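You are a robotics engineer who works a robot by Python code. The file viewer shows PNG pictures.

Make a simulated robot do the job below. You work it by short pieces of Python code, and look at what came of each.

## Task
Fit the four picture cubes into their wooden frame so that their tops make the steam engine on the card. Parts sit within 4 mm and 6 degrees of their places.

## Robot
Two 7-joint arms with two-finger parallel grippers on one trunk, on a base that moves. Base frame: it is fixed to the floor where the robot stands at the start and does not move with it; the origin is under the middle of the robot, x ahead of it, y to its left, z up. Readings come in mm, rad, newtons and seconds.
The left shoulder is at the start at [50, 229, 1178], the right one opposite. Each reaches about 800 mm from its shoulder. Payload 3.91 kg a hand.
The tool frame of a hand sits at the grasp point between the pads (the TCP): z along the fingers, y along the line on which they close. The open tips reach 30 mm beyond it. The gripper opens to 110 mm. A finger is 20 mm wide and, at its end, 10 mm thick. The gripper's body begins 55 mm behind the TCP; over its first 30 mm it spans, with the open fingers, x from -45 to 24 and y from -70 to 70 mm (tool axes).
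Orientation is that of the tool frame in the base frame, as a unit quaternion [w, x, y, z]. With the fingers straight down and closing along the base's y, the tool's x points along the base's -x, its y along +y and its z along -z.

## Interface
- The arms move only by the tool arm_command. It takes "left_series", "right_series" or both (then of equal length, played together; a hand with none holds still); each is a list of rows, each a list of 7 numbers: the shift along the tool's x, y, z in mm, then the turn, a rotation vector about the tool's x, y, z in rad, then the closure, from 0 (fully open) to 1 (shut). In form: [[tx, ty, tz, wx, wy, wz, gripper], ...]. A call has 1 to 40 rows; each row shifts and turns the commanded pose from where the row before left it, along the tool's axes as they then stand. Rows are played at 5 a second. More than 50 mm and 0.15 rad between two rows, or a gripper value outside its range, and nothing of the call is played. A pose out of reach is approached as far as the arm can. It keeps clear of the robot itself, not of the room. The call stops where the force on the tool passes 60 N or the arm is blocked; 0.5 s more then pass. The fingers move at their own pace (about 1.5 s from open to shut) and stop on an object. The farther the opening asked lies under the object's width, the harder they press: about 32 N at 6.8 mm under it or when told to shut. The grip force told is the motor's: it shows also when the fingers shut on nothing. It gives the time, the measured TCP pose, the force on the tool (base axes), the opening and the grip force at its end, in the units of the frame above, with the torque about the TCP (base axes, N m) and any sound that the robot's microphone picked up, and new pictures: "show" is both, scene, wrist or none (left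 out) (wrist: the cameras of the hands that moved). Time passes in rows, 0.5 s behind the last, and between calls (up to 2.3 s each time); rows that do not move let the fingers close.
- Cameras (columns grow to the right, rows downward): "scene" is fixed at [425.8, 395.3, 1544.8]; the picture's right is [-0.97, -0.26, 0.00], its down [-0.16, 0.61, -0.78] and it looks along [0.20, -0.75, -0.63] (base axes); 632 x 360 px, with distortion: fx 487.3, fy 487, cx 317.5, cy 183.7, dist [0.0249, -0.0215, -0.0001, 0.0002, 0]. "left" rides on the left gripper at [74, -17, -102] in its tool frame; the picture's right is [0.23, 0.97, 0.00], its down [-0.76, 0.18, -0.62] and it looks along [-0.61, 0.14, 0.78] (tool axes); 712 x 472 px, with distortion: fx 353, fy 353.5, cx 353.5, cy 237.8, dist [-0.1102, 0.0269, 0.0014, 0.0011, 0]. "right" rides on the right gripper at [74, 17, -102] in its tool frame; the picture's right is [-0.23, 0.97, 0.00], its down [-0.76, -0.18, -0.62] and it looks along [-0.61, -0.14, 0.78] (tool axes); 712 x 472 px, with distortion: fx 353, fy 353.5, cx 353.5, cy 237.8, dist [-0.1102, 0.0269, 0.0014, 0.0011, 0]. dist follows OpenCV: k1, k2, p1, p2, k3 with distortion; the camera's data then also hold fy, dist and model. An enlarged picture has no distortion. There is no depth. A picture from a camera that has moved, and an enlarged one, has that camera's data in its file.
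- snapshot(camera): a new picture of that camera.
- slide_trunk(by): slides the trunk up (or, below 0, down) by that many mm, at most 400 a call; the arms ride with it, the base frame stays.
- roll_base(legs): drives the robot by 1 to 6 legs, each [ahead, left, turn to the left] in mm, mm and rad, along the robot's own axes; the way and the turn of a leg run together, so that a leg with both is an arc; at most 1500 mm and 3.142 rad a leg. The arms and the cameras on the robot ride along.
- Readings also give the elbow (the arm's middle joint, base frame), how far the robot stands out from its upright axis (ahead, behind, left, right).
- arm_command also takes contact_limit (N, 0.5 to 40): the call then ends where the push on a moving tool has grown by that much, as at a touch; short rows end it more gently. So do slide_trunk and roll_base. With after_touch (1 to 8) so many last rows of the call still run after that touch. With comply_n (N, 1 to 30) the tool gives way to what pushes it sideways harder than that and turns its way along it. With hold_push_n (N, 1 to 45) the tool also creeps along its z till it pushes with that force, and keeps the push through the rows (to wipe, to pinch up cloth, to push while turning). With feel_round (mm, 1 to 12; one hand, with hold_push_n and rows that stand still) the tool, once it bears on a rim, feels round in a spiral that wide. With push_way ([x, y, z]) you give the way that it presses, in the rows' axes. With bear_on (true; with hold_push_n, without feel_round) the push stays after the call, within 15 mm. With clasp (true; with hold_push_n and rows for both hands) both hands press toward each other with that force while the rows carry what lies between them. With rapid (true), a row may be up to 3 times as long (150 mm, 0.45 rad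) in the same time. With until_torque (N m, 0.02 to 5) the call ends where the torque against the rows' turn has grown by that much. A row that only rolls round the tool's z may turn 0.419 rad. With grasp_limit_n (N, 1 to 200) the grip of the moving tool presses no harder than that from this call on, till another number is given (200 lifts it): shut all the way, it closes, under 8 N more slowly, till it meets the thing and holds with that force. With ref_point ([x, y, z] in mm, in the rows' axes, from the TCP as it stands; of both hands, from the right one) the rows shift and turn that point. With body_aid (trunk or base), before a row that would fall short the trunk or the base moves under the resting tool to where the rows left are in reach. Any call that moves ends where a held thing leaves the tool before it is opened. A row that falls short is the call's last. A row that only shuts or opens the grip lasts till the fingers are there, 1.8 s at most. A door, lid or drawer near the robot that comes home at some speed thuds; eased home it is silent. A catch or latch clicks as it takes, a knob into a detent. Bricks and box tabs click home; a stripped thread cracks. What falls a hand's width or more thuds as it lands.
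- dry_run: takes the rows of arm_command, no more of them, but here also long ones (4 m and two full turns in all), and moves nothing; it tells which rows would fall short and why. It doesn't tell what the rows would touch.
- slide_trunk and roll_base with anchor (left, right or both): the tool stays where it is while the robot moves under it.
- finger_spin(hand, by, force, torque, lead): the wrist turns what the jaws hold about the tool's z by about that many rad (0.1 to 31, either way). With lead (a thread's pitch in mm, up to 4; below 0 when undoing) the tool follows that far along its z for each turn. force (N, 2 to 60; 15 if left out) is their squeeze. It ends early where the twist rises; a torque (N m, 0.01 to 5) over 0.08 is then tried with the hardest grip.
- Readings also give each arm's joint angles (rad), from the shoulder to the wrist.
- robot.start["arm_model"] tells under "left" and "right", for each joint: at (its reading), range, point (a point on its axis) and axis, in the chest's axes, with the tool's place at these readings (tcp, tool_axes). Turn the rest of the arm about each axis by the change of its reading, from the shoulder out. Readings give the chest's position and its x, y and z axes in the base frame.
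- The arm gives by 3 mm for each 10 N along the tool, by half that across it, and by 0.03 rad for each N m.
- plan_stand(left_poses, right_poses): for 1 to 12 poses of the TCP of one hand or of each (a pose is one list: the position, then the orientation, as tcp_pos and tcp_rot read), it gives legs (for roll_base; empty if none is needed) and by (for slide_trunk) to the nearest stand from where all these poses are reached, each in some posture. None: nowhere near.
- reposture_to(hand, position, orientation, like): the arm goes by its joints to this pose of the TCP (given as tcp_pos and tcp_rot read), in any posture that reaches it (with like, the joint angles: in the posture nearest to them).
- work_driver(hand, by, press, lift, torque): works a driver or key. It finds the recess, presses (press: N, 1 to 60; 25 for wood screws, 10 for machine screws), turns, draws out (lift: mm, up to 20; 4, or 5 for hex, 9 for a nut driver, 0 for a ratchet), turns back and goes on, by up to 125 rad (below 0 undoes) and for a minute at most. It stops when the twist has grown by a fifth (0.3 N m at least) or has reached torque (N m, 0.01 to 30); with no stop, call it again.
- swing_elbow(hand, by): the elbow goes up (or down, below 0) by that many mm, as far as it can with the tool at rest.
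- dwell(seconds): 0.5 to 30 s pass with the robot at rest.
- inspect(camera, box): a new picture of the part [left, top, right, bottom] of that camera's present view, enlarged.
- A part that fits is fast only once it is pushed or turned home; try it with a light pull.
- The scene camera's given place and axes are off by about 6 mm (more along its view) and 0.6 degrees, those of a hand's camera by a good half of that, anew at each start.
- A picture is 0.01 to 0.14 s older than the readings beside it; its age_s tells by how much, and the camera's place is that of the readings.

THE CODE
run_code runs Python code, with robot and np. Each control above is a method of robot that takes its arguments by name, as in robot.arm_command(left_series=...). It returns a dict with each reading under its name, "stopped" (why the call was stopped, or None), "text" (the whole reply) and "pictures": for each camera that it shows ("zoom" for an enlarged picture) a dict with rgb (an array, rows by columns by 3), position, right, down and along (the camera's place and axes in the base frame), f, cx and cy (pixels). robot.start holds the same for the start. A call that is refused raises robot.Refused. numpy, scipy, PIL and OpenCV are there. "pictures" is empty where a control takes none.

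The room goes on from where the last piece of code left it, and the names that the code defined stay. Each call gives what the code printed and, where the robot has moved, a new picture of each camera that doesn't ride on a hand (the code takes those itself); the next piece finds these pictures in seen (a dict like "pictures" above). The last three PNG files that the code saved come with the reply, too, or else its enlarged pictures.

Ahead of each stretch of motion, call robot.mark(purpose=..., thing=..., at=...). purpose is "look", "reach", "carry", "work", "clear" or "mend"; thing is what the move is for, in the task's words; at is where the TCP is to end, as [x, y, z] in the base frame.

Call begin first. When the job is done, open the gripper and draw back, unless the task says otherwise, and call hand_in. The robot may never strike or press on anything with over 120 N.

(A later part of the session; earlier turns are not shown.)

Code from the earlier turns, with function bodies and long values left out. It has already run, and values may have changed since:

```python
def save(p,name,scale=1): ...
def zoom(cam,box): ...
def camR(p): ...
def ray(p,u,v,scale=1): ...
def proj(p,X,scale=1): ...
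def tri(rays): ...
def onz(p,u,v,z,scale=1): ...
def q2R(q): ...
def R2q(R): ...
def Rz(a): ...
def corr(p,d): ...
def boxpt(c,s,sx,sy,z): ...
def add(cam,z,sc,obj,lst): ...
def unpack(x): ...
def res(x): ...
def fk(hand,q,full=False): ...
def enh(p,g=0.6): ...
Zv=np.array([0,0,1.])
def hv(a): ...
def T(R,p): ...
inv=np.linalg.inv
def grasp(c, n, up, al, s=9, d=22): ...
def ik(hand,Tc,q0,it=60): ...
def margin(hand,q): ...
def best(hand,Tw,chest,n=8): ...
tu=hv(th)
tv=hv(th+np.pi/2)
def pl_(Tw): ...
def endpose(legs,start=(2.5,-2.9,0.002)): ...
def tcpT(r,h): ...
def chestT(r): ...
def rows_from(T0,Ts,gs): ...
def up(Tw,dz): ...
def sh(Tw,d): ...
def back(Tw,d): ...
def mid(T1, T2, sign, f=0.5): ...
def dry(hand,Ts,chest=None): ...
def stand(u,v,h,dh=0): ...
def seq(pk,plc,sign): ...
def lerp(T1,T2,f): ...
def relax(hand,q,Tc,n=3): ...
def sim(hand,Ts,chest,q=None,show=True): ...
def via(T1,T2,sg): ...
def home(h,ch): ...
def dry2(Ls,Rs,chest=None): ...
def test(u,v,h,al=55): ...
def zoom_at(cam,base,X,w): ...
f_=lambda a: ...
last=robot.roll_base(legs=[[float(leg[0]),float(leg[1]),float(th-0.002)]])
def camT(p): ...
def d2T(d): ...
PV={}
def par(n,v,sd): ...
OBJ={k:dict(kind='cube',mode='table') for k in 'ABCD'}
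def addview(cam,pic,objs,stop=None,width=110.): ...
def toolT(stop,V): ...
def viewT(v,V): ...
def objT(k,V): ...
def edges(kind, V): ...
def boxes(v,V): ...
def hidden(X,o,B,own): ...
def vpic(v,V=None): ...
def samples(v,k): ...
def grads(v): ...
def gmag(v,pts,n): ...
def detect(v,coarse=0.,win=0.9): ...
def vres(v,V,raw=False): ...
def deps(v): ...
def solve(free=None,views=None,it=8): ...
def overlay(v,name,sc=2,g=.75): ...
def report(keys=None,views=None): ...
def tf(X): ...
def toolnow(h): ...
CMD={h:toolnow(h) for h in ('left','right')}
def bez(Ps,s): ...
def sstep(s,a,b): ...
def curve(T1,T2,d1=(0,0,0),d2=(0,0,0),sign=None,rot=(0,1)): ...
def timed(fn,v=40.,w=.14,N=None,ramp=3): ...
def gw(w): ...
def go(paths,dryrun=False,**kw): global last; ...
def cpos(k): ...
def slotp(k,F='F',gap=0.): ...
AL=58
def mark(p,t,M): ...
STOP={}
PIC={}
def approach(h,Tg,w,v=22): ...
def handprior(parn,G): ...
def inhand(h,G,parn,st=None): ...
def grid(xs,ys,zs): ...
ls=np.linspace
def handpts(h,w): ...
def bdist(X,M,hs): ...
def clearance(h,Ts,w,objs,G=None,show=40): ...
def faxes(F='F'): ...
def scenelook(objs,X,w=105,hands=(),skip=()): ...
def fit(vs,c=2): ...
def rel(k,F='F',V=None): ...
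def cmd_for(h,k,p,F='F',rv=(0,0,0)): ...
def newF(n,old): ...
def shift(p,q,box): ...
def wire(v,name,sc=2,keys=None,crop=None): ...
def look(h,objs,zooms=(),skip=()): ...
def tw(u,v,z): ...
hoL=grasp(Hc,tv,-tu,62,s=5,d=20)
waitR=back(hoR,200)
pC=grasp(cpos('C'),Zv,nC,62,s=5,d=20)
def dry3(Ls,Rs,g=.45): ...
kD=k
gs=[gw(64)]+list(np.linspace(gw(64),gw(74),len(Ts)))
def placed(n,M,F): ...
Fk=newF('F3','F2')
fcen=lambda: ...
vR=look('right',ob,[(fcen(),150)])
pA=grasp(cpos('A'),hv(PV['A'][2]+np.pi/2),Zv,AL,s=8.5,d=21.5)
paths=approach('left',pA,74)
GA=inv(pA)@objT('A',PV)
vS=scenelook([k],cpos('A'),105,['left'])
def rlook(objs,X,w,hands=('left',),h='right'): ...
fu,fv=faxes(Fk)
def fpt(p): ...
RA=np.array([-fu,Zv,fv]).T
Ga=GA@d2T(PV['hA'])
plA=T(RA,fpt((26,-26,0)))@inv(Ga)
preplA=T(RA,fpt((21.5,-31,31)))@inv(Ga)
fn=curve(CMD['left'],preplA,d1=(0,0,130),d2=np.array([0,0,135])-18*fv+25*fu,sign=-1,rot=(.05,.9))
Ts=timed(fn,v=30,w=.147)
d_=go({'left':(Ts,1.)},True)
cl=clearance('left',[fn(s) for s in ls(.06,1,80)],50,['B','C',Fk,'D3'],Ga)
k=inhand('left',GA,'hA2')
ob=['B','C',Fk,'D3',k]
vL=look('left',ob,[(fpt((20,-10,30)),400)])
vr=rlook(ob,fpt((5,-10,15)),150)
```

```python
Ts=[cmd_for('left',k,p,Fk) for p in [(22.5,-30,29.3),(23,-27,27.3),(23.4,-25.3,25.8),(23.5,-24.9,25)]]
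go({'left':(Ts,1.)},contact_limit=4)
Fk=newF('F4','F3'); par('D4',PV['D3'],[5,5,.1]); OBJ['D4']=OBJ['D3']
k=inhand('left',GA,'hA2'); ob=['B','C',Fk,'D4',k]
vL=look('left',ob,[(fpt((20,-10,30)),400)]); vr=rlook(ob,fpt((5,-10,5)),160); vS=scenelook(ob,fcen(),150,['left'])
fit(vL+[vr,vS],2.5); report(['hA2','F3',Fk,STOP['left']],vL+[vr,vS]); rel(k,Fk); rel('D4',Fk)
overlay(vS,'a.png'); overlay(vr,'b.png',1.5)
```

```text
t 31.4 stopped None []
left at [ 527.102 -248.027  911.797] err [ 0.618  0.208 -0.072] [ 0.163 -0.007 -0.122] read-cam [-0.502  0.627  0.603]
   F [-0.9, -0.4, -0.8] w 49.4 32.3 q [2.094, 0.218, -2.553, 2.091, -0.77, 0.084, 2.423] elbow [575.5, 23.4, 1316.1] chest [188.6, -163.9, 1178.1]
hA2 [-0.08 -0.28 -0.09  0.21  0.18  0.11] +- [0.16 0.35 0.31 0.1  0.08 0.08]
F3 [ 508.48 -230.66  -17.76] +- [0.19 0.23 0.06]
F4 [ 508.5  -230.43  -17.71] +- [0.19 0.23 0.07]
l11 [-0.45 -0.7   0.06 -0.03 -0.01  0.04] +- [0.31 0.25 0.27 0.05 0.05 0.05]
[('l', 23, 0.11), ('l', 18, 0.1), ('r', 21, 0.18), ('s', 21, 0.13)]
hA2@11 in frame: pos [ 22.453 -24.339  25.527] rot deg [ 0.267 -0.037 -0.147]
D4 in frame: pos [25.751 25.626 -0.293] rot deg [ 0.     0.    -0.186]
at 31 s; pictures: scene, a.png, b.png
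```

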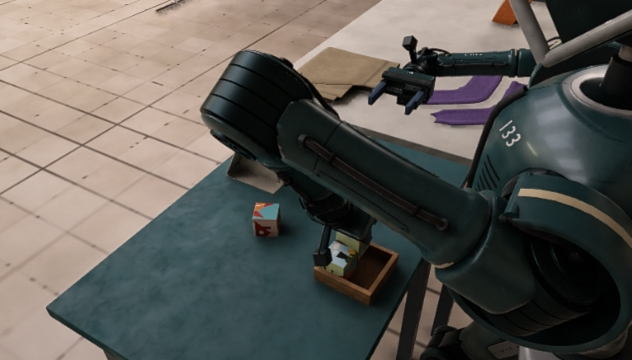

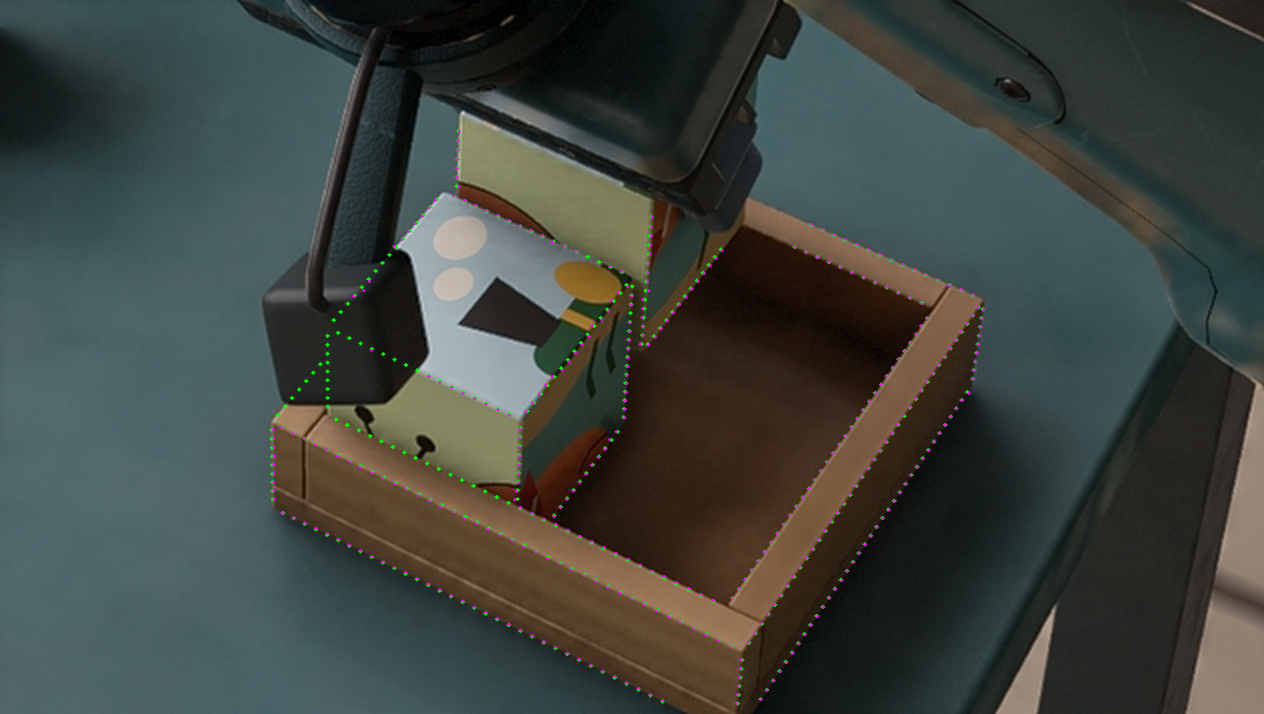

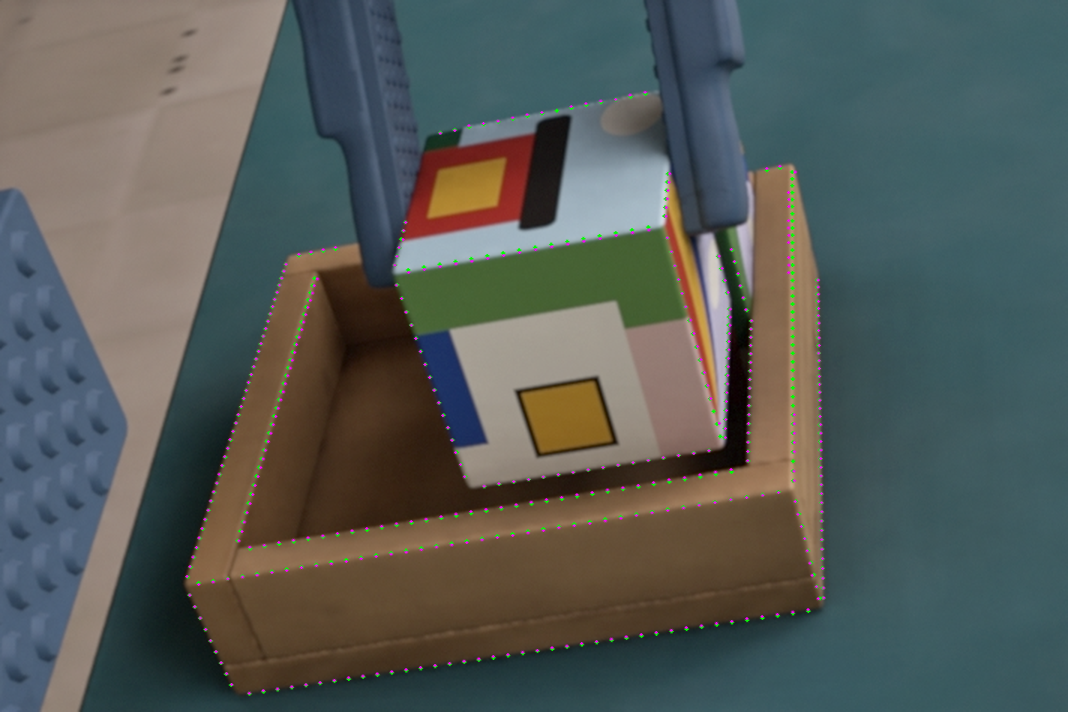

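```python
Ts=[cmd_for('left',k,p,Fk,rv=(.1,0,-.1)) for p in [(22.8,-24.6,23.5),(23.1,-24.7,21),(23.5,-24.8,17.5),(24.1,-24.9,13),(24.8,-25,8.5),(25.4,-25,4.5),(25.8,-25,1.5),(25.9,-25,0)]]
go({'left':(Ts,1.)},contact_limit=5)
def epoch(n,names):
    global Fk
    Fk=newF('F%d'%n,Fk); out=[]
    for c in names:
        par(c[0]+str(n),PV[c],[5,5,.1]); OBJ[c[0]+str(n)]=dict(kind='cube',mode='in'); out.append(c[0]+str(n))
    return out
INS=epoch(5,['D4'])
k=inhand('left',GA,'hA2'); ob=['B','C',Fk,k]+INS
vL=look('left',ob,[(fpt((20,-10,15)),400)]); vr=rlook(ob,fpt((5,-10,5)),160); vS=scenelook(ob,fcen(),150,['left'])
fit(vL+[vr,vS],2.5); report(['hA2','F4',Fk,STOP['left']],vL+[vr,vS]); rel(k,Fk); rel(INS[0],Fk)
overlay(vL[0],'a.png',1.5); overlay(vr,'b.png',1.5)
```

```text
t 34.0 stopped None []
left at [ 529.207 -249.653  886.154] err [-0.398  0.172 -0.151] [-0.175 -0.182  0.192] read-cam [-0.407  1.553  0.246]
   F [0.6, 0.5, -0.5] w 49.4 31.9 q [2.007, 0.215, -2.56, 2.049, -1.225, 0.058, 2.833] elbow [582.3, 22.1, 1293.5] chest [188.6, -163.8, 1178.2]
hA2 [-0.1  -0.3  -0.16  0.21  0.23  0.11] +- [0.16 0.32 0.28 0.08 0.08 0.08]
F4 [ 508.51 -230.48  -17.72] +- [0.18 0.22 0.07]
F5 [ 508.97 -230.68  -17.52] +- [0.18 0.22 0.06]
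l12 [ 0.08  0.13 -0.26 -0.06  0.04 -0.02] +- [0.27 0.22 0.24 0.05 0.05 0.04]
[('l', 24, 0.12), ('l', 13, 0.14), ('r', 17, 0.17), ('s', 19, 0.13)]
hA2@12 in frame: pos [ 25.435 -24.918  -0.045] rot deg [-0.12  -0.271  0.146]
D5 in frame: pos [25.823 25.685 -0.37 ] rot deg [ 0.     0.    -0.015]
at 34 s; pictures: scene, a.png, b.png
```

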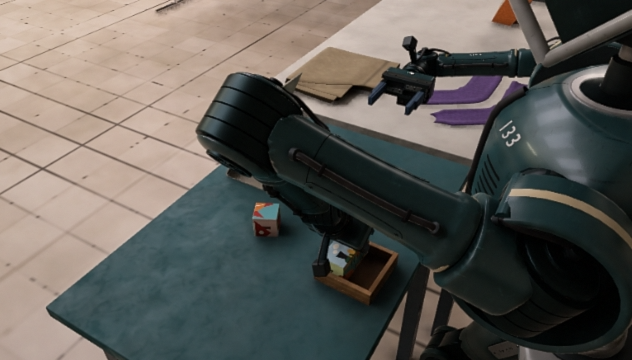

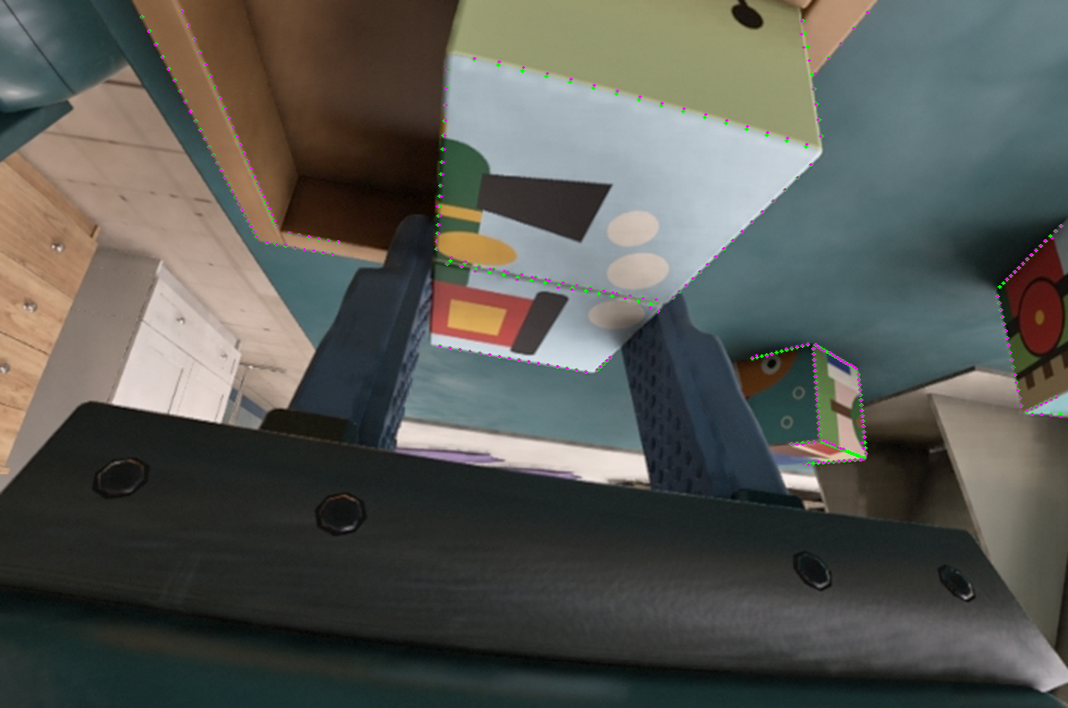

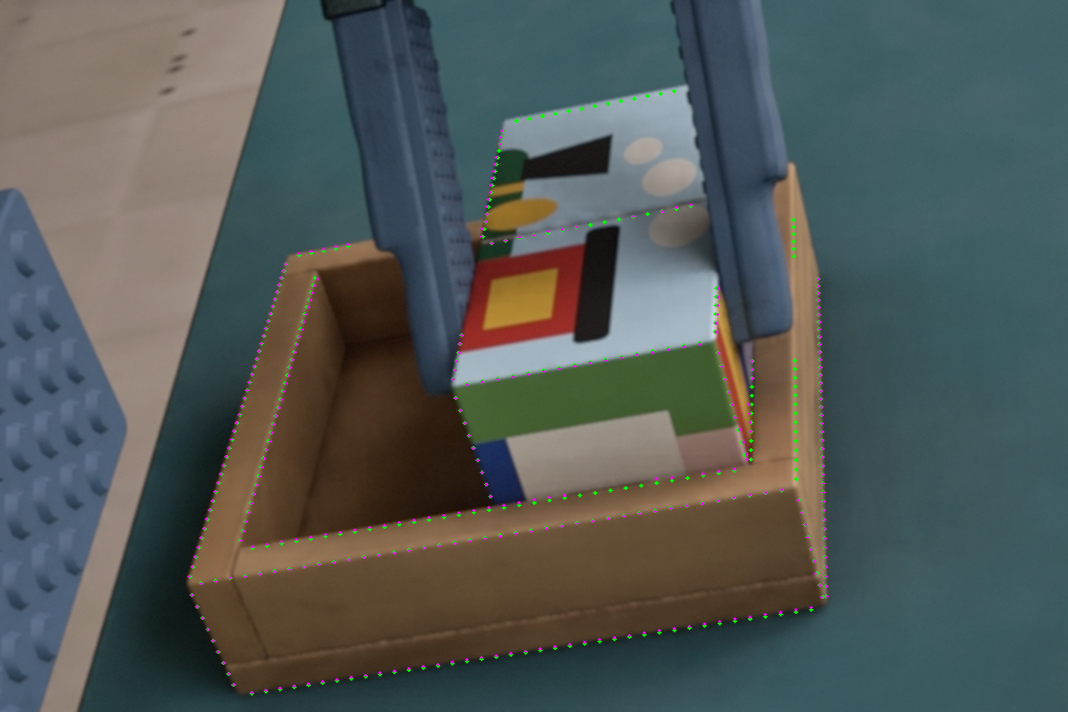

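```python
kA=k
pB=grasp(cpos('B'),hv(PV['B'][2]+np.pi),Zv,AL,s=8.5,d=21.5); preB=up(back(pB,40),30)
fn=curve(CMD['left'],preB,d1=np.array([0,0,130])+20*fv,d2=np.array([0,0,50])-30*pB[:3,2],rot=(.14,1))
Ts=timed(fn,v=35,w=.14)
gs=[gw(64)]+list(np.linspace(gw(64),gw(74),len(Ts)))
paths={'left':([CMD['left']]+Ts,gs)}
print(len(Ts),go(paths,True),clearance('left',[fn(s) for s in ls(0,1,60)],64,ob))
print(clearance('left',[pB],74,ob))
qB_=grasp(slotp('B',Fk),Zv,-fu,AL)
print(go({'left':(Ts+seq(pB,qB_,1)[1:],.4)},True))
```

```text
18 every row is in reach {'finger-B': 26.8, 'finger-F5': 5.0, 'finger-hA2@12': 5.5, 'finger-D5': 8.6, 'finger-table': 34.6, 'body-hA2@12': 25.5, 'body-D5': 26.8}
{'finger-B': 12.1, 'finger-C': 24.4, 'finger-table': 13.5, 'body-C': 7.3, 'body-F5': 18.3, 'body-hA2@12': 1.5, 'body-D5': 14.2, 'body-table': 28.9, 'wrist-F5': 35.8, 'wrist-hA2@12': 20.6}
every row is in reach
at 34 s; pictures: scene
```

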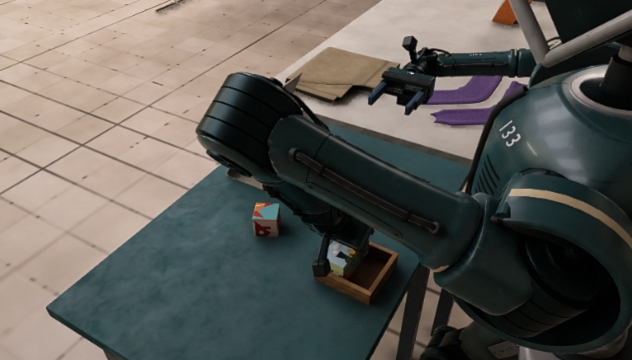

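```python
for al,s,d in [(58,20,22),(55,20,22),(52,20,22),(50,20,23),(48,18,23),(45,15,23)]:
    pB=grasp(cpos('B'),hv(PV['B'][2]+np.pi),Zv,al,s=s,d=d); qB_=grasp(slotp('B',Fk)-6*fu,Zv,-fu,al,s=s,d=d)
    print(al,s,clearance('left',[pB],74,ob,show=35))
    print('    ',go({'left':([up(CMD['left'],70)]+seq(pB,qB_,1),.4)},True)[:230])
```

```text
58 20 {'finger-B': 12.1, 'finger-C': 28.6, 'finger-table': 24.8, 'body-C': 11.2, 'body-F5': 28.4, 'body-hA2@12': 11.5, 'body-D5': 18.3, 'wrist-hA2@12': 26.7}
     left hand would fall short: row 7, 8 (row 7: the arm would meet the robot's body; short by 9.0 mm and 0.122 rad; another posture of the arm reaches the last pose; with body_aid the robot looks for a place from which the rows are i
55 20 {'finger-B': 12.1, 'finger-C': 30.4, 'finger-table': 24.1, 'body-C': 12.1, 'body-F5': 32.0, 'body-hA2@12': 18.0, 'body-D5': 21.1, 'wrist-hA2@12': 32.4}
     left hand would fall short: row 7, 8 (row 7: the arm would meet the robot's body; short by 20.0 mm and 0.279 rad; the last pose is in reach with the trunk moved by 50.0 mm; with body_aid the robot looks for a place from which the 
52 20 {'finger-B': 12.1, 'finger-C': 32.3, 'finger-table': 23.5, 'body-C': 13.9, 'body-hA2@12': 23.6, 'body-D5': 23.5}
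     left hand would fall short: row 7, 8 (row 7: the arm would meet the robot's body; short by 29.0 mm and 0.419 rad; the last pose is in reach with the trunk moved by 50.0 mm; with body_aid the robot looks for a place from which the 
50 20 {'finger-B': 12.1, 'finger-C': 33.6, 'finger-table': 22.5, 'body-C': 14.6, 'body-hA2@12': 26.1, 'body-D5': 25.9}
     left hand would fall short: row 7, 8 (row 7: the arm would meet the robot's body; short by 32.0 mm and 0.454 rad; the last pose is in reach with the trunk moved by 50.0 mm; with body_aid the robot looks for a place from which the 
48 18 {'finger-B': 12.1, 'finger-C': 33.7, 'finger-table': 20.1, 'body-C': 14.6, 'body-hA2@12': 27.5, 'body-D5': 27.2}
     left hand would fall short: row 7, 8 (row 7: the arm would meet the robot's body; short by 34.0 mm and 0.489 rad; the last pose is in reach with the trunk moved by 50.0 mm; with body_aid the robot looks for a place from which the 
45 15 {'finger-B': 12.1, 'finger-C': 33.9, 'finger-table': 16.6, 'body-C': 14.6, 'body-hA2@12': 29.7, 'body-D5': 29.5}
     left hand would fall short: row 7, 8 (row 7: the arm would meet the robot's body; short by 36.0 mm and 0.524 rad; no clear posture reaches the last pose from here; it does with the base -71.0 mm ahead and 71.0 to the left; it does
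at 34 s; pictures: scene
```

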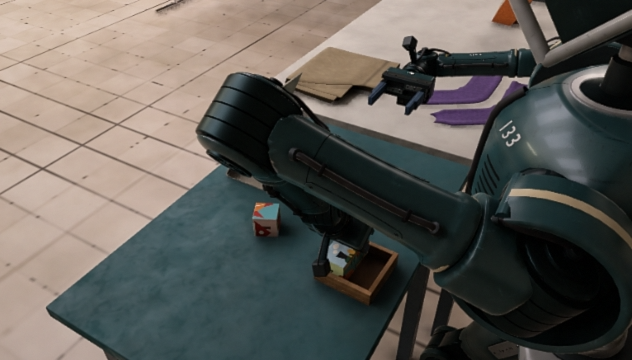

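```python
for al,s,d,dz in [(55,20,22,50),(55,20,22,80),(53,20,22,60),(53,20,22,80),(53,20,22,100)]:
    pB=grasp(cpos('B'),hv(PV['B'][2]+np.pi),Zv,al,s=s,d=d)
    for extra in (6,20):
        qB_=up(grasp(slotp('B',Fk)-extra*fu,Zv,-fu,al,s=s,d=d),-dz)
        a=up(pB,30); b=up(qB_,80)
        Ls=[up(CMD['left'],70),back(pB,60),pB,a]+via(a,b,1)+[b,qB_,b,up(pC,60-dz),up(pC,-dz),up(pC,80-dz),up(hoL,-dz/2)]
        print(al,s,dz,extra,go({'left':(Ls,.4)},True)[:130])
```

```text
55 20 50 6 left hand would fall short: row 7, 8, 9 (row 7: the arm would meet the robot's body; short by 4.0 mm and 0.07 rad; another posture
55 20 50 20 left hand would fall short: row 7, 8, 9 (row 7: the arm would meet the robot's body; short by 23.0 mm and 0.314 rad; another postu
55 20 80 6 left hand would fall short: row 7, 8, 9 (row 7: the arm would meet the robot's body; short by 4.0 mm and 0.07 rad; another posture
55 20 80 20 left hand would fall short: row 7, 8, 9 (row 7: the arm would meet the robot's body; short by 23.0 mm and 0.314 rad; another postu
53 20 60 6 left hand would fall short: row 7, 8, 9 (row 7: the arm would meet the robot's body; short by 11.0 mm and 0.157 rad; another postu
53 20 60 20 left hand would fall short: row 7, 8, 9 (row 7: the arm would meet the robot's body; short by 29.0 mm and 0.401 rad; another postu
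53 20 80 6 left hand would fall short: row 7, 8, 9 (row 7: the arm would meet the robot's body; short by 11.0 mm and 0.157 rad; another postu
53 20 80 20 left hand would fall short: row 7, 8, 9 (row 7: the arm would meet the robot's body; short by 29.0 mm and 0.401 rad; another postu
53 20 100 6 left hand would fall short: row 7, 8, 9 (row 7: the arm would meet the robot's body; short by 11.0 mm and 0.157 rad; another postu
53 20 100 20 left hand would fall short: row 7, 8, 9 (row 7: the arm would meet the robot's body; short by 29.0 mm and 0.401 rad; another postu
at 34 s; pictures: scene
```

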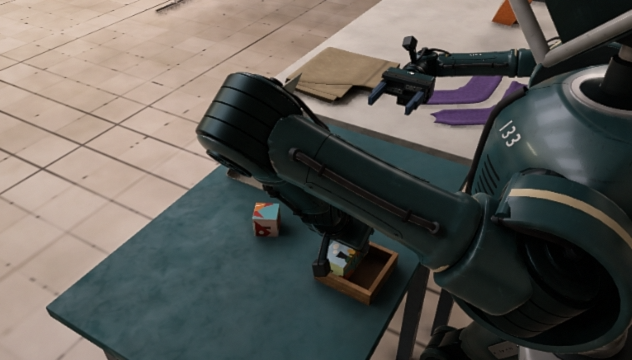

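```python
for al,s,d,db in [(55,20,22,40),(54,20,22,45),(53,20,22,50)]:
    pB=grasp(cpos('B'),hv(PV['B'][2]+np.pi),Zv,al,s=s,d=d)
    for extra in (6,20,30):
        qB_=sh(grasp(slotp('B',Fk)-extra*fu,Zv,-fu,al,s=s,d=d),db*tu)
        a=up(pB,80); b=up(qB_,70); pc=sh(pC,db*tu)
        Ls=[up(CMD['left'],70),back(pB,60),pB,a]+via(a,b,1)+[b,qB_,b,up(pc,60),pc,up(pc,80),hoL]
        print(al,s,db,extra,go({'left':(Ls,.4)},True)[:130])
```

```text
55 20 40 6 every row is in reach
55 20 40 20 every row is in reach
55 20 40 30 every row is in reach
54 20 45 6 every row is in reach
54 20 45 20 every row is in reach
54 20 45 30 every row is in reach
53 20 50 6 every row is in reach
53 20 50 20 every row is in reach
53 20 50 30 every row is in reach
at 34 s; pictures: scene
```

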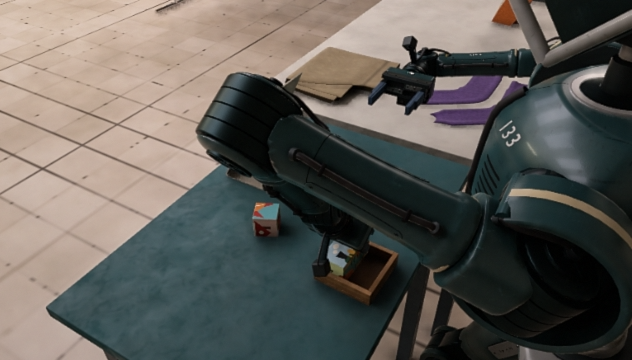

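```python
pB=grasp(cpos('B'),hv(PV['B'][2]+np.pi),Zv,54,s=20,d=22)
fn=curve(CMD['left'],pB,d1=np.array([0,0,150])+20*fv,d2=np.array([0,0,70])-70*pB[:3,2],rot=(.1,.85))
Ts=timed(fn,v=28,w=.14)
cl=clearance('left',[fn(s) for s in ls(0,1,80)],66,ob)
d_=go({'left':(Ts,gw(72))},True); print(len(Ts),d_,cl); assert 'every row' in d_ and min(cl.values())>4
mark('clear','picture cube with the cab',CMD['left'])
go({'left':([CMD['left']],[gw(66)])})
mark('reach','picture cube with the big wheel',pB)
go({'left':(Ts,gw(72))})
placed('A5',objT(kA,PV),Fk); INS=epoch(6,['D5','A5']); ob=['B','C',Fk]+INS
vL=look('left',ob,[(cpos('B'),330)]); vr=rlook(ob,fpt((5,-10,5)),160)
fit(vL+[vr],2.5); report(['B',Fk,STOP['left']],vL+[vr]); [rel(c,Fk) for c in INS]
print(inv(toolT(STOP['left'],PV))@objT('B',PV),inv(pB)@objT('B',PV))
overlay(vL[0],'a.png',1.5); save(robot.snapshot(camera='right')['pictures']['right'],'b.png',1.5)
```

```text
20 every row is in reach {'finger-B': 6.5, 'finger-C': 34.0, 'finger-F5': 5.0, 'finger-hA2@12': 7.1, 'finger-D5': 9.4, 'finger-table': 23.9, 'body-C': 12.6, 'body-F5': 33.2, 'body-hA2@12': 20.2, 'body-D5': 21.7, 'wrist-hA2@12': 34.4}
t 34.8 stopped None []
left at [ 529.118 -249.655  886.054] err [-0.487  0.17  -0.251] [-0.175 -0.18   0.198] read-cam [-0.418  1.555  0.246]
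   F [0.5, -0.2, -0.9] w 66.3 0.0 q [2.007, 0.215, -2.56, 2.049, -1.227, 0.056, 2.834] elbow [582.3, 22.1, 1293.5] chest [188.6, -163.9, 1178.4]
t 39.3 stopped None []
left at [ 684.755 -306.44   869.819] err [ 0.774 -0.112 -0.642] [-0.006  0.004  0.136] read-cam [ 0.345  0.54  -0.419]
   F [0.7, -0.1, -0.6] w 72.2 0.0 q [1.658, -0.239, -2.365, 1.424, -2.152, 1.386, 2.423] elbow [561.9, -120.4, 1189.7] chest [188.5, -163.9, 1178.2]
B [ 714.54 -300.21   11.45] +- [0.21 0.21 0.08]
F6 [ 508.91 -230.2   -17.63] +- [0.18 0.23 0.09]
l13 [ 0.85 -0.37  0.32 -0.04  0.1   0.02] +- [0.3  0.25 0.32 0.08 0.07 0.07]
[('l', 7, 0.11), ('l', 7, 0.09), ('r', 22, 0.15)]
D6 in frame: pos [25.641 22.684 -0.377] rot deg [0.    0.    0.727]
A6 in frame: pos [ 25.586 -24.799  -0.377] rot deg [0.    0.    0.094]
[[ 0.586  0.     0.81  -2.726]
 [ 0.    -1.     0.     0.183]
 [ 0.81   0.    -0.586 38.599]
 [ 0.     0.     0.     1.   ]] [[ 0.588 -0.001  0.809 -1.895]
 [-0.001 -1.    -0.     0.03 ]
 [ 0.809 -0.001 -0.588 39.894]
 [ 0.     0.     0.     1.   ]]
at 39 s; pictures: scene, a.png, b.png
```

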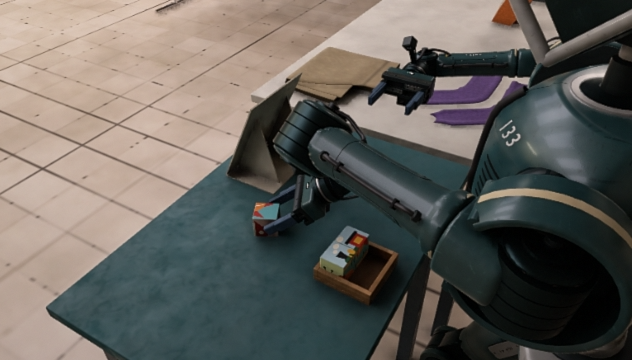

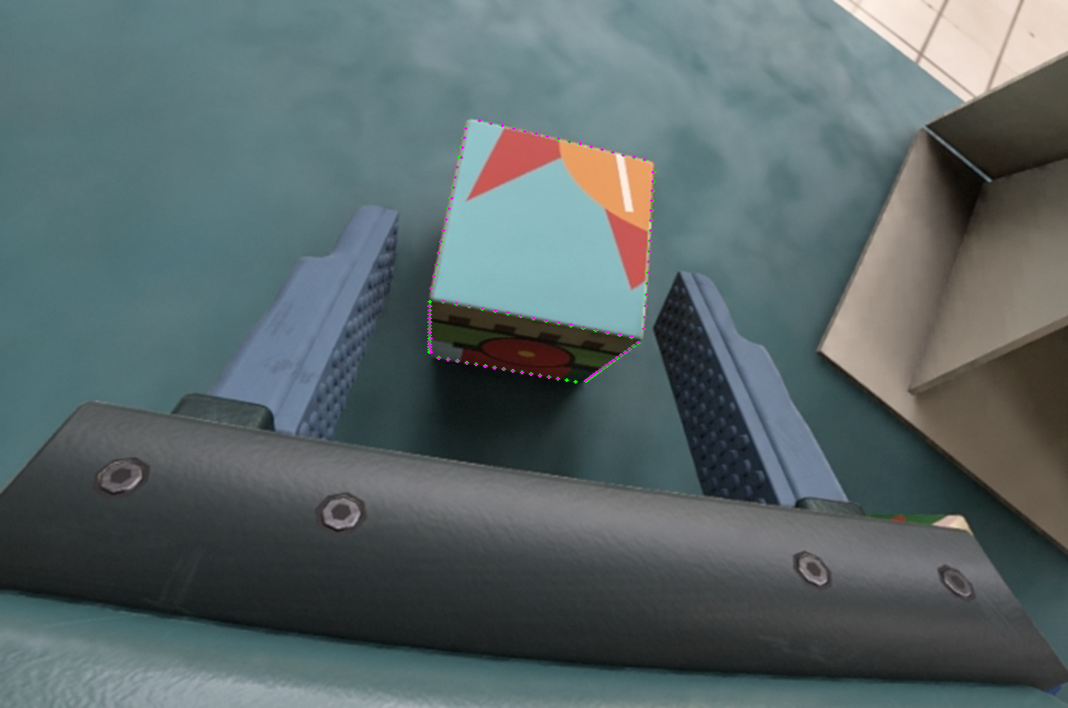

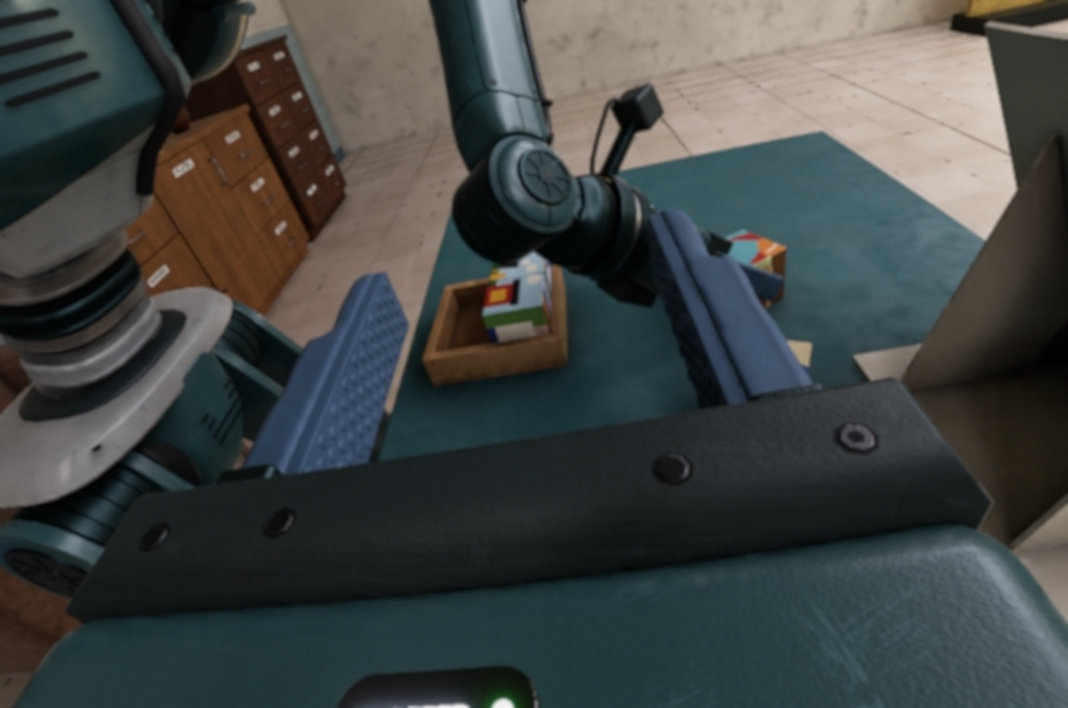

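```python
vr['skip']=['D6']; PV['D6']=PV['D5'].copy(); vS=scenelook(ob,fcen(),150,['left'])
fit([vr,vS],1.5); [rel(c,Fk) for c in INS]
GB=inv(toolT(STOP['left'],PV))@objT('B',PV); GB=T((inv(pB)@objT('B',PV))[:3,:3],GB[:3,3]*[1,0,1])
fu,fv=faxes(Fk)
RB=np.array([-Zv,-fv,-fu]).T
plB=T(RB,fpt((-25,-26,0)))@inv(GB); preplB=sh(T(RB,fpt((-33,-21,64)))@inv(GB),40*tu)
fn=curve(CMD['left'],preplB,d1=(0,0,135),d2=np.array([0,0,35])+45*fu,sign=1,rot=(.1,1))
Ts=timed(fn,v=28,w=.147)
paths={'left':([CMD['left']]+Ts,1.*np.ones(len(Ts)+1))}
d_=go(paths,True); cl=clearance('left',[fn(s) for s in ls(.04,1,80)],50,['C',Fk]+INS,GB); print(len(Ts),d_,cl)
assert 'every row' in d_ and min(cl.values())>8
go({'left':([CMD['left']],[1.])})
assert 48<last['left_gripper_width']<51
mark('carry','picture cube with the big wheel',plB)
go({'left':(Ts,1.)})
save(robot.snapshot(camera='right')['pictures']['right'],'b.png',1.5)
```

```text
D6 in frame: pos [25.701 25.691 -0.276] rot deg [ 0.     0.    -0.065]
A6 in frame: pos [ 25.604 -25.046  -0.276] rot deg [0.    0.    0.067]
29 every row is in reach {'finger-D6': 39.9, 'finger-A6': 39.9, 'finger-table': 39.6, 'body-C': 19.7, 'body-D6': 29.5, 'body-A6': 29.4, 'held-D6': 14.4, 'held-A6': 14.4, 'held-table': 15.4}
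t 40.4 stopped None []
left at [ 684.834 -306.259  869.813] err [ 0.852  0.069 -0.648] [-0.014  0.014  0.131] read-cam [ 0.266  0.459 -0.413]
   F [0.2, 0.0, 0.3] w 49.5 32.1 q [1.658, -0.239, -2.367, 1.424, -2.152, 1.386, 2.424] elbow [561.9, -120.4, 1189.7] chest [188.6, -163.9, 1178.3]
t 46.6 stopped None []
left at [ 485.264 -243.793  945.721] err [-0.655  0.002 -1.49 ] [-0.078  0.012  0.14 ] read-cam [ 1.236 -0.107  0.779]
   F [-0.1, -0.7, -0.9] w 49.5 32.2 q [2.136, -0.166, -2.183, 2.332, -2.075, 1.185, -0.55] elbow [531.0, -91.5, 1331.8] chest [188.5, -163.9, 1178.1]
at 47 s; pictures: scene, b.png
```

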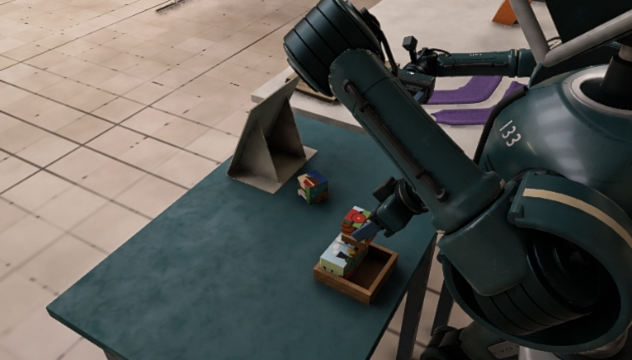

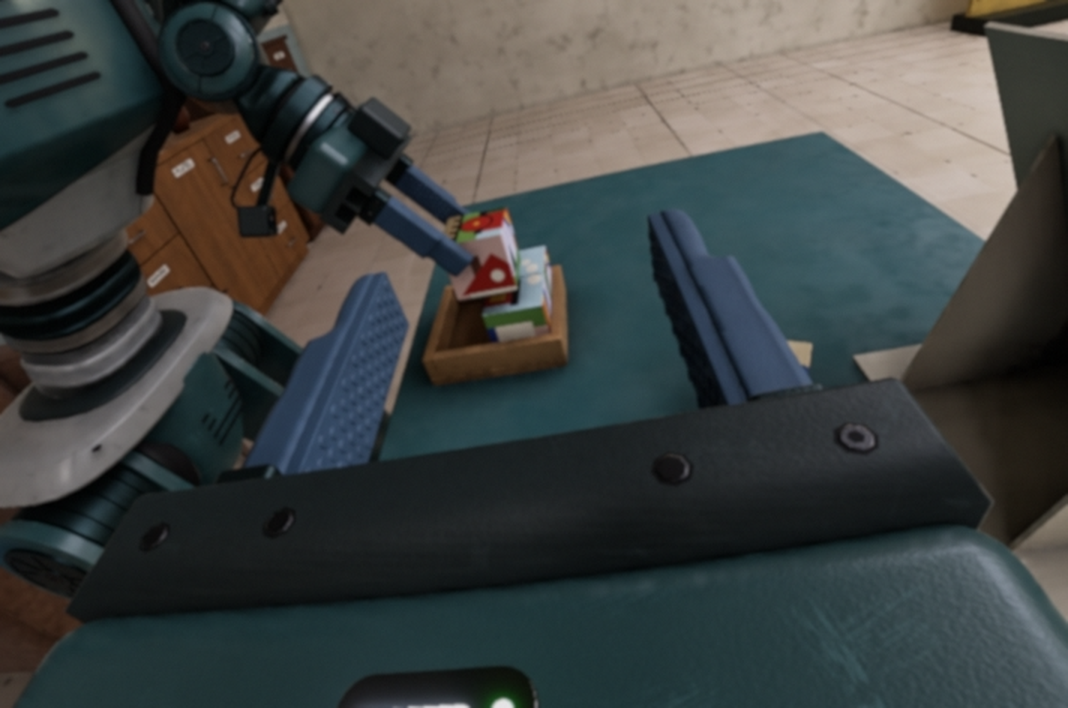

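```python
last=robot.roll_base(legs=[[-40,0,0]]); print(last['stopped'],last['chest position'],last['chest axes'],last['left_tcp_pos'],last['left_gripper_width'])
k=inhand('left',GB,'hB'); ob=['C',Fk,k]+INS
vL=look('left',ob,[(fpt((-20,-10,50)),400)]); vS=scenelook(ob,fpt((-10,-10,25)),170,['left'])
vR=look('right',ob,[(fpt((-10,-10,25)),190)]); vR[1]['hands']=vS['hands']
fit(vL+[vR[1],vS],3); report(['hB',Fk,STOP['left'],STOP['right']],vL+[vR[1],vS]); rel(k,Fk); [rel(c,Fk) for c in INS]
for h in CMD: CMD[h]=toolT(STOP[h],PV)
overlay(vS,'a.png'); overlay(vR[1],'b.png',1.5); overlay(vL[0],'c.png',1.5)
```

```text
None [148.2, -153.9, 1178.0] [[0.9637, -0.267, 0.0004], [0.267, 0.9637, 0.0], [-0.0004, 0.0001, 1.0]] [447.2, -233.7, 946.5] 49.5
hB [-0.06 -0.04 -0.44  0.14 -0.22 -0.03] +- [0.24 0.13 0.24 0.1  0.1  0.1 ]
F6 [ 508.83 -230.91  -17.54] +- [0.16 0.18 0.05]
l14 [-0.7   0.55  0.25 -0.11  0.    0.03] +- [0.25 0.23 0.22 0.05 0.05 0.04]
r15 [-0.04 -0.55 -0.04  0.11 -0.11 -0.  ] +- [0.35 0.33 0.33 0.06 0.05 0.06]
[('l', 23, 0.13), ('l', 23, 0.12), ('r', 23, 0.11), ('s', 31, 0.14)]
hB@14 in frame: pos [-32.082 -21.004  63.967] rot deg [-0.053  0.242  0.15 ]
D6 in frame: pos [25.798 25.723 -0.253] rot deg [ 0.     0.    -0.091]
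A6 in frame: pos [ 25.605 -25.144  -0.253] rot deg [ 0.     0.    -0.018]
at 48 s; pictures: scene, a.png, b.png, c.png
```

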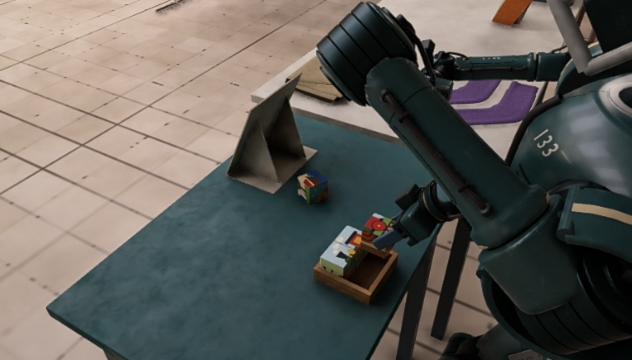

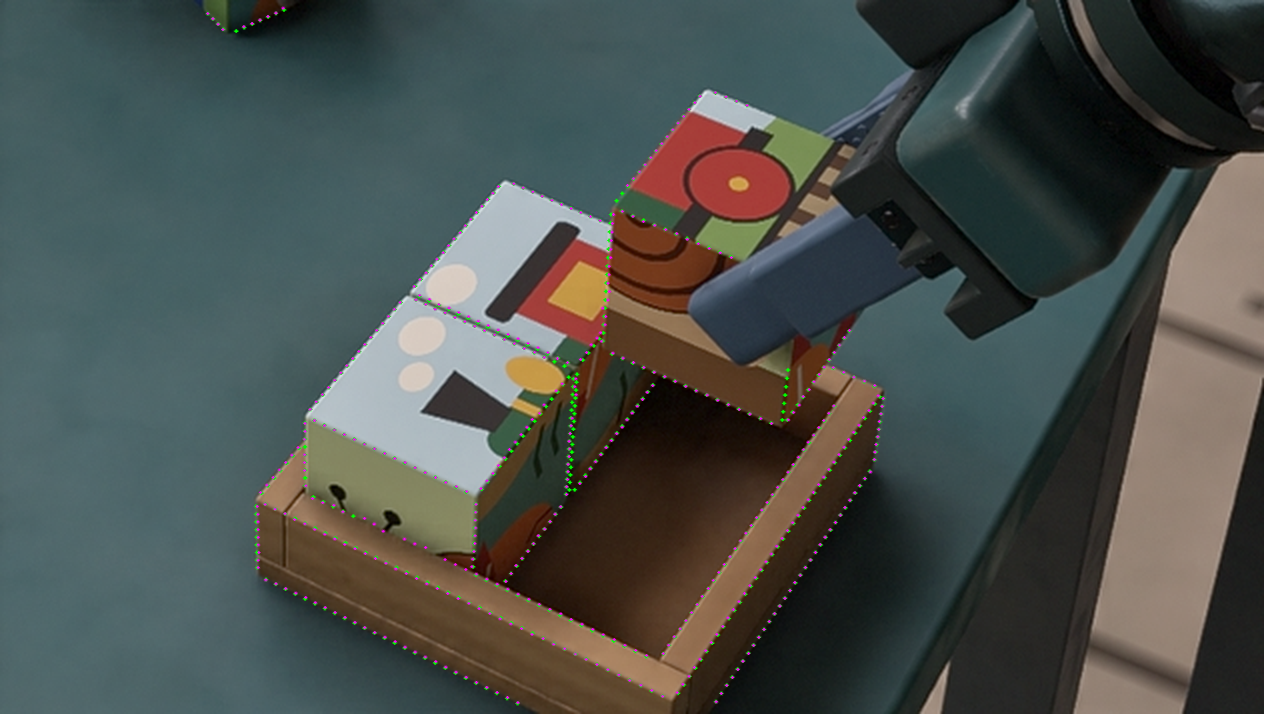

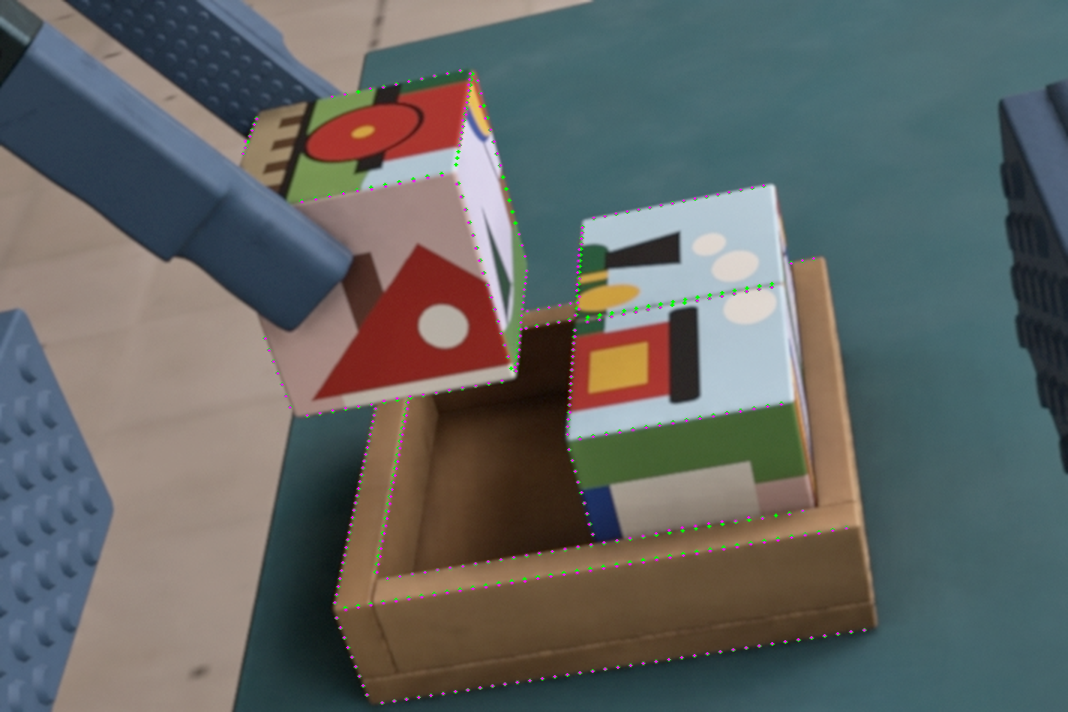

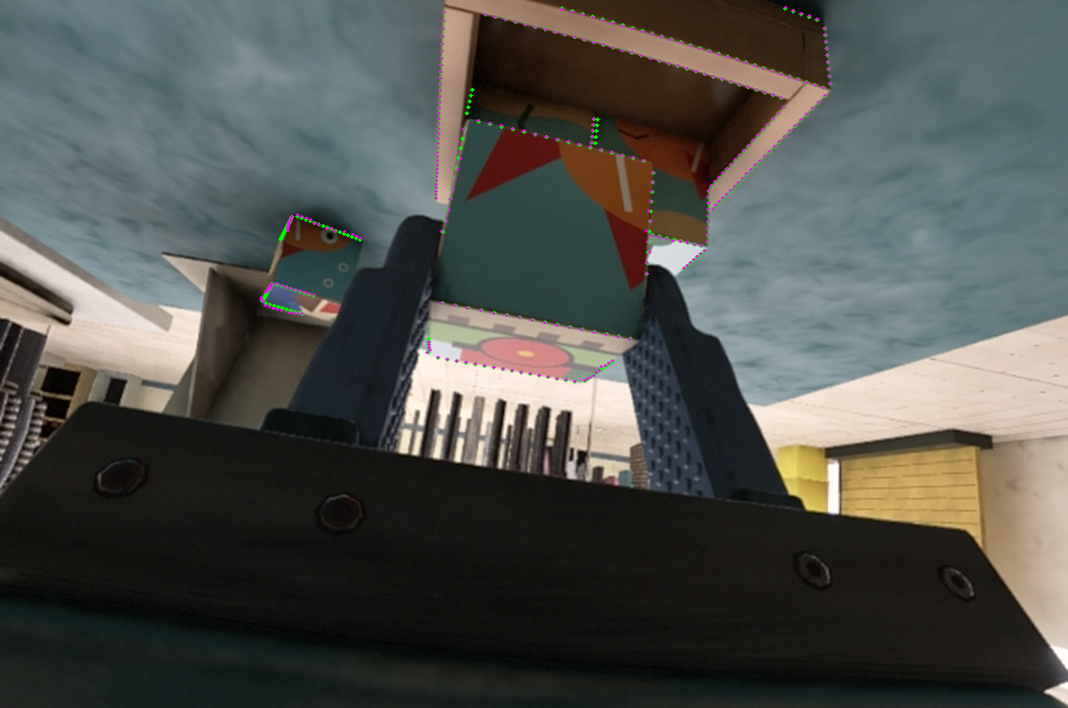

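```python
_hp=handpts
def handpts(h,w):
    d=_hp(h,w); d['motor']=grid([-45,-60,-75],[-35,0,35],[-62,-85,-115]); return d
Ts=[cmd_for('left',k,p,Fk) for p in [(-31.3,-21.2,61),(-30,-21.5,56.3),(-29,-21.8,51.5),(-28,-22,46.7),(-27,-22.3,41.9),(-26.1,-22.6,37),(-25.4,-22.8,32.2),(-25,-23,27.8),(-24.9,-23,25.3)]]
go({'left':(Ts,1.)},contact_limit=4)
def check(h,G,parn,n,zc,extra=('C',),other=True):
    global INS,k,ob,vH,vS,vr
    INS=epoch(n,INS); k=inhand(h,G,parn); ob=list(extra)+[Fk,k]+INS
    vH=look(h,ob,[(fpt(zc),400)]); vS=scenelook(ob,fpt((0,0,5)),160,[h]); vs=vH+[vS]
    if other: vr=rlook(ob,fpt((0,-10,5)),170,(h,),'left' if h=='right' else 'right'); vs.append(vr)
    fit(vs,2); report([parn,Fk,STOP[h]],vs); rel(k,Fk); [rel(c,Fk) for c in INS]
check('left',GB,'hB',7,(-20,-10,25))
overlay(vS,'a.png'); overlay(vr,'b.png',1.5)
```

```text
t 50.0 stopped None []
left at [ 452.251 -238.595  907.941] err [-1.615 -0.814 -0.316] [0.114 0.188 0.144] read-cam [ 0.749  1.995 -0.841]
   F [0.0, 0.5, -0.9] w 49.5 31.6 q [1.929, -0.145, -2.238, 2.262, -2.211, 1.29, -0.576] elbow [519.5, -80.8, 1274.9] chest [148.3, -153.9, 1177.8]
hB [-0.02 -0.07 -0.57  0.1  -0.24 -0.02] +- [0.23 0.13 0.22 0.08 0.08 0.08]
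F7 [ 508.65 -231.11  -17.57] +- [0.16 0.18 0.07]
l16 [-0.59  0.84  0.52  0.05 -0.06 -0.04] +- [0.23 0.2  0.2  0.05 0.05 0.05]
[('l', 21, 0.11), ('l', 19, 0.1), ('s', 29, 0.12), ('r', 22, 0.12)]
hB@16 in frame: pos [-25.236 -23.094  24.879] rot deg [-0.031  0.169  0.22 ]
D7 in frame: pos [25.864 25.87  -0.252] rot deg [0.    0.    0.116]
A7 in frame: pos [ 25.685 -25.159  -0.252] rot deg [0.    0.    0.271]
at 50 s; pictures: scene, a.png, b.png
```

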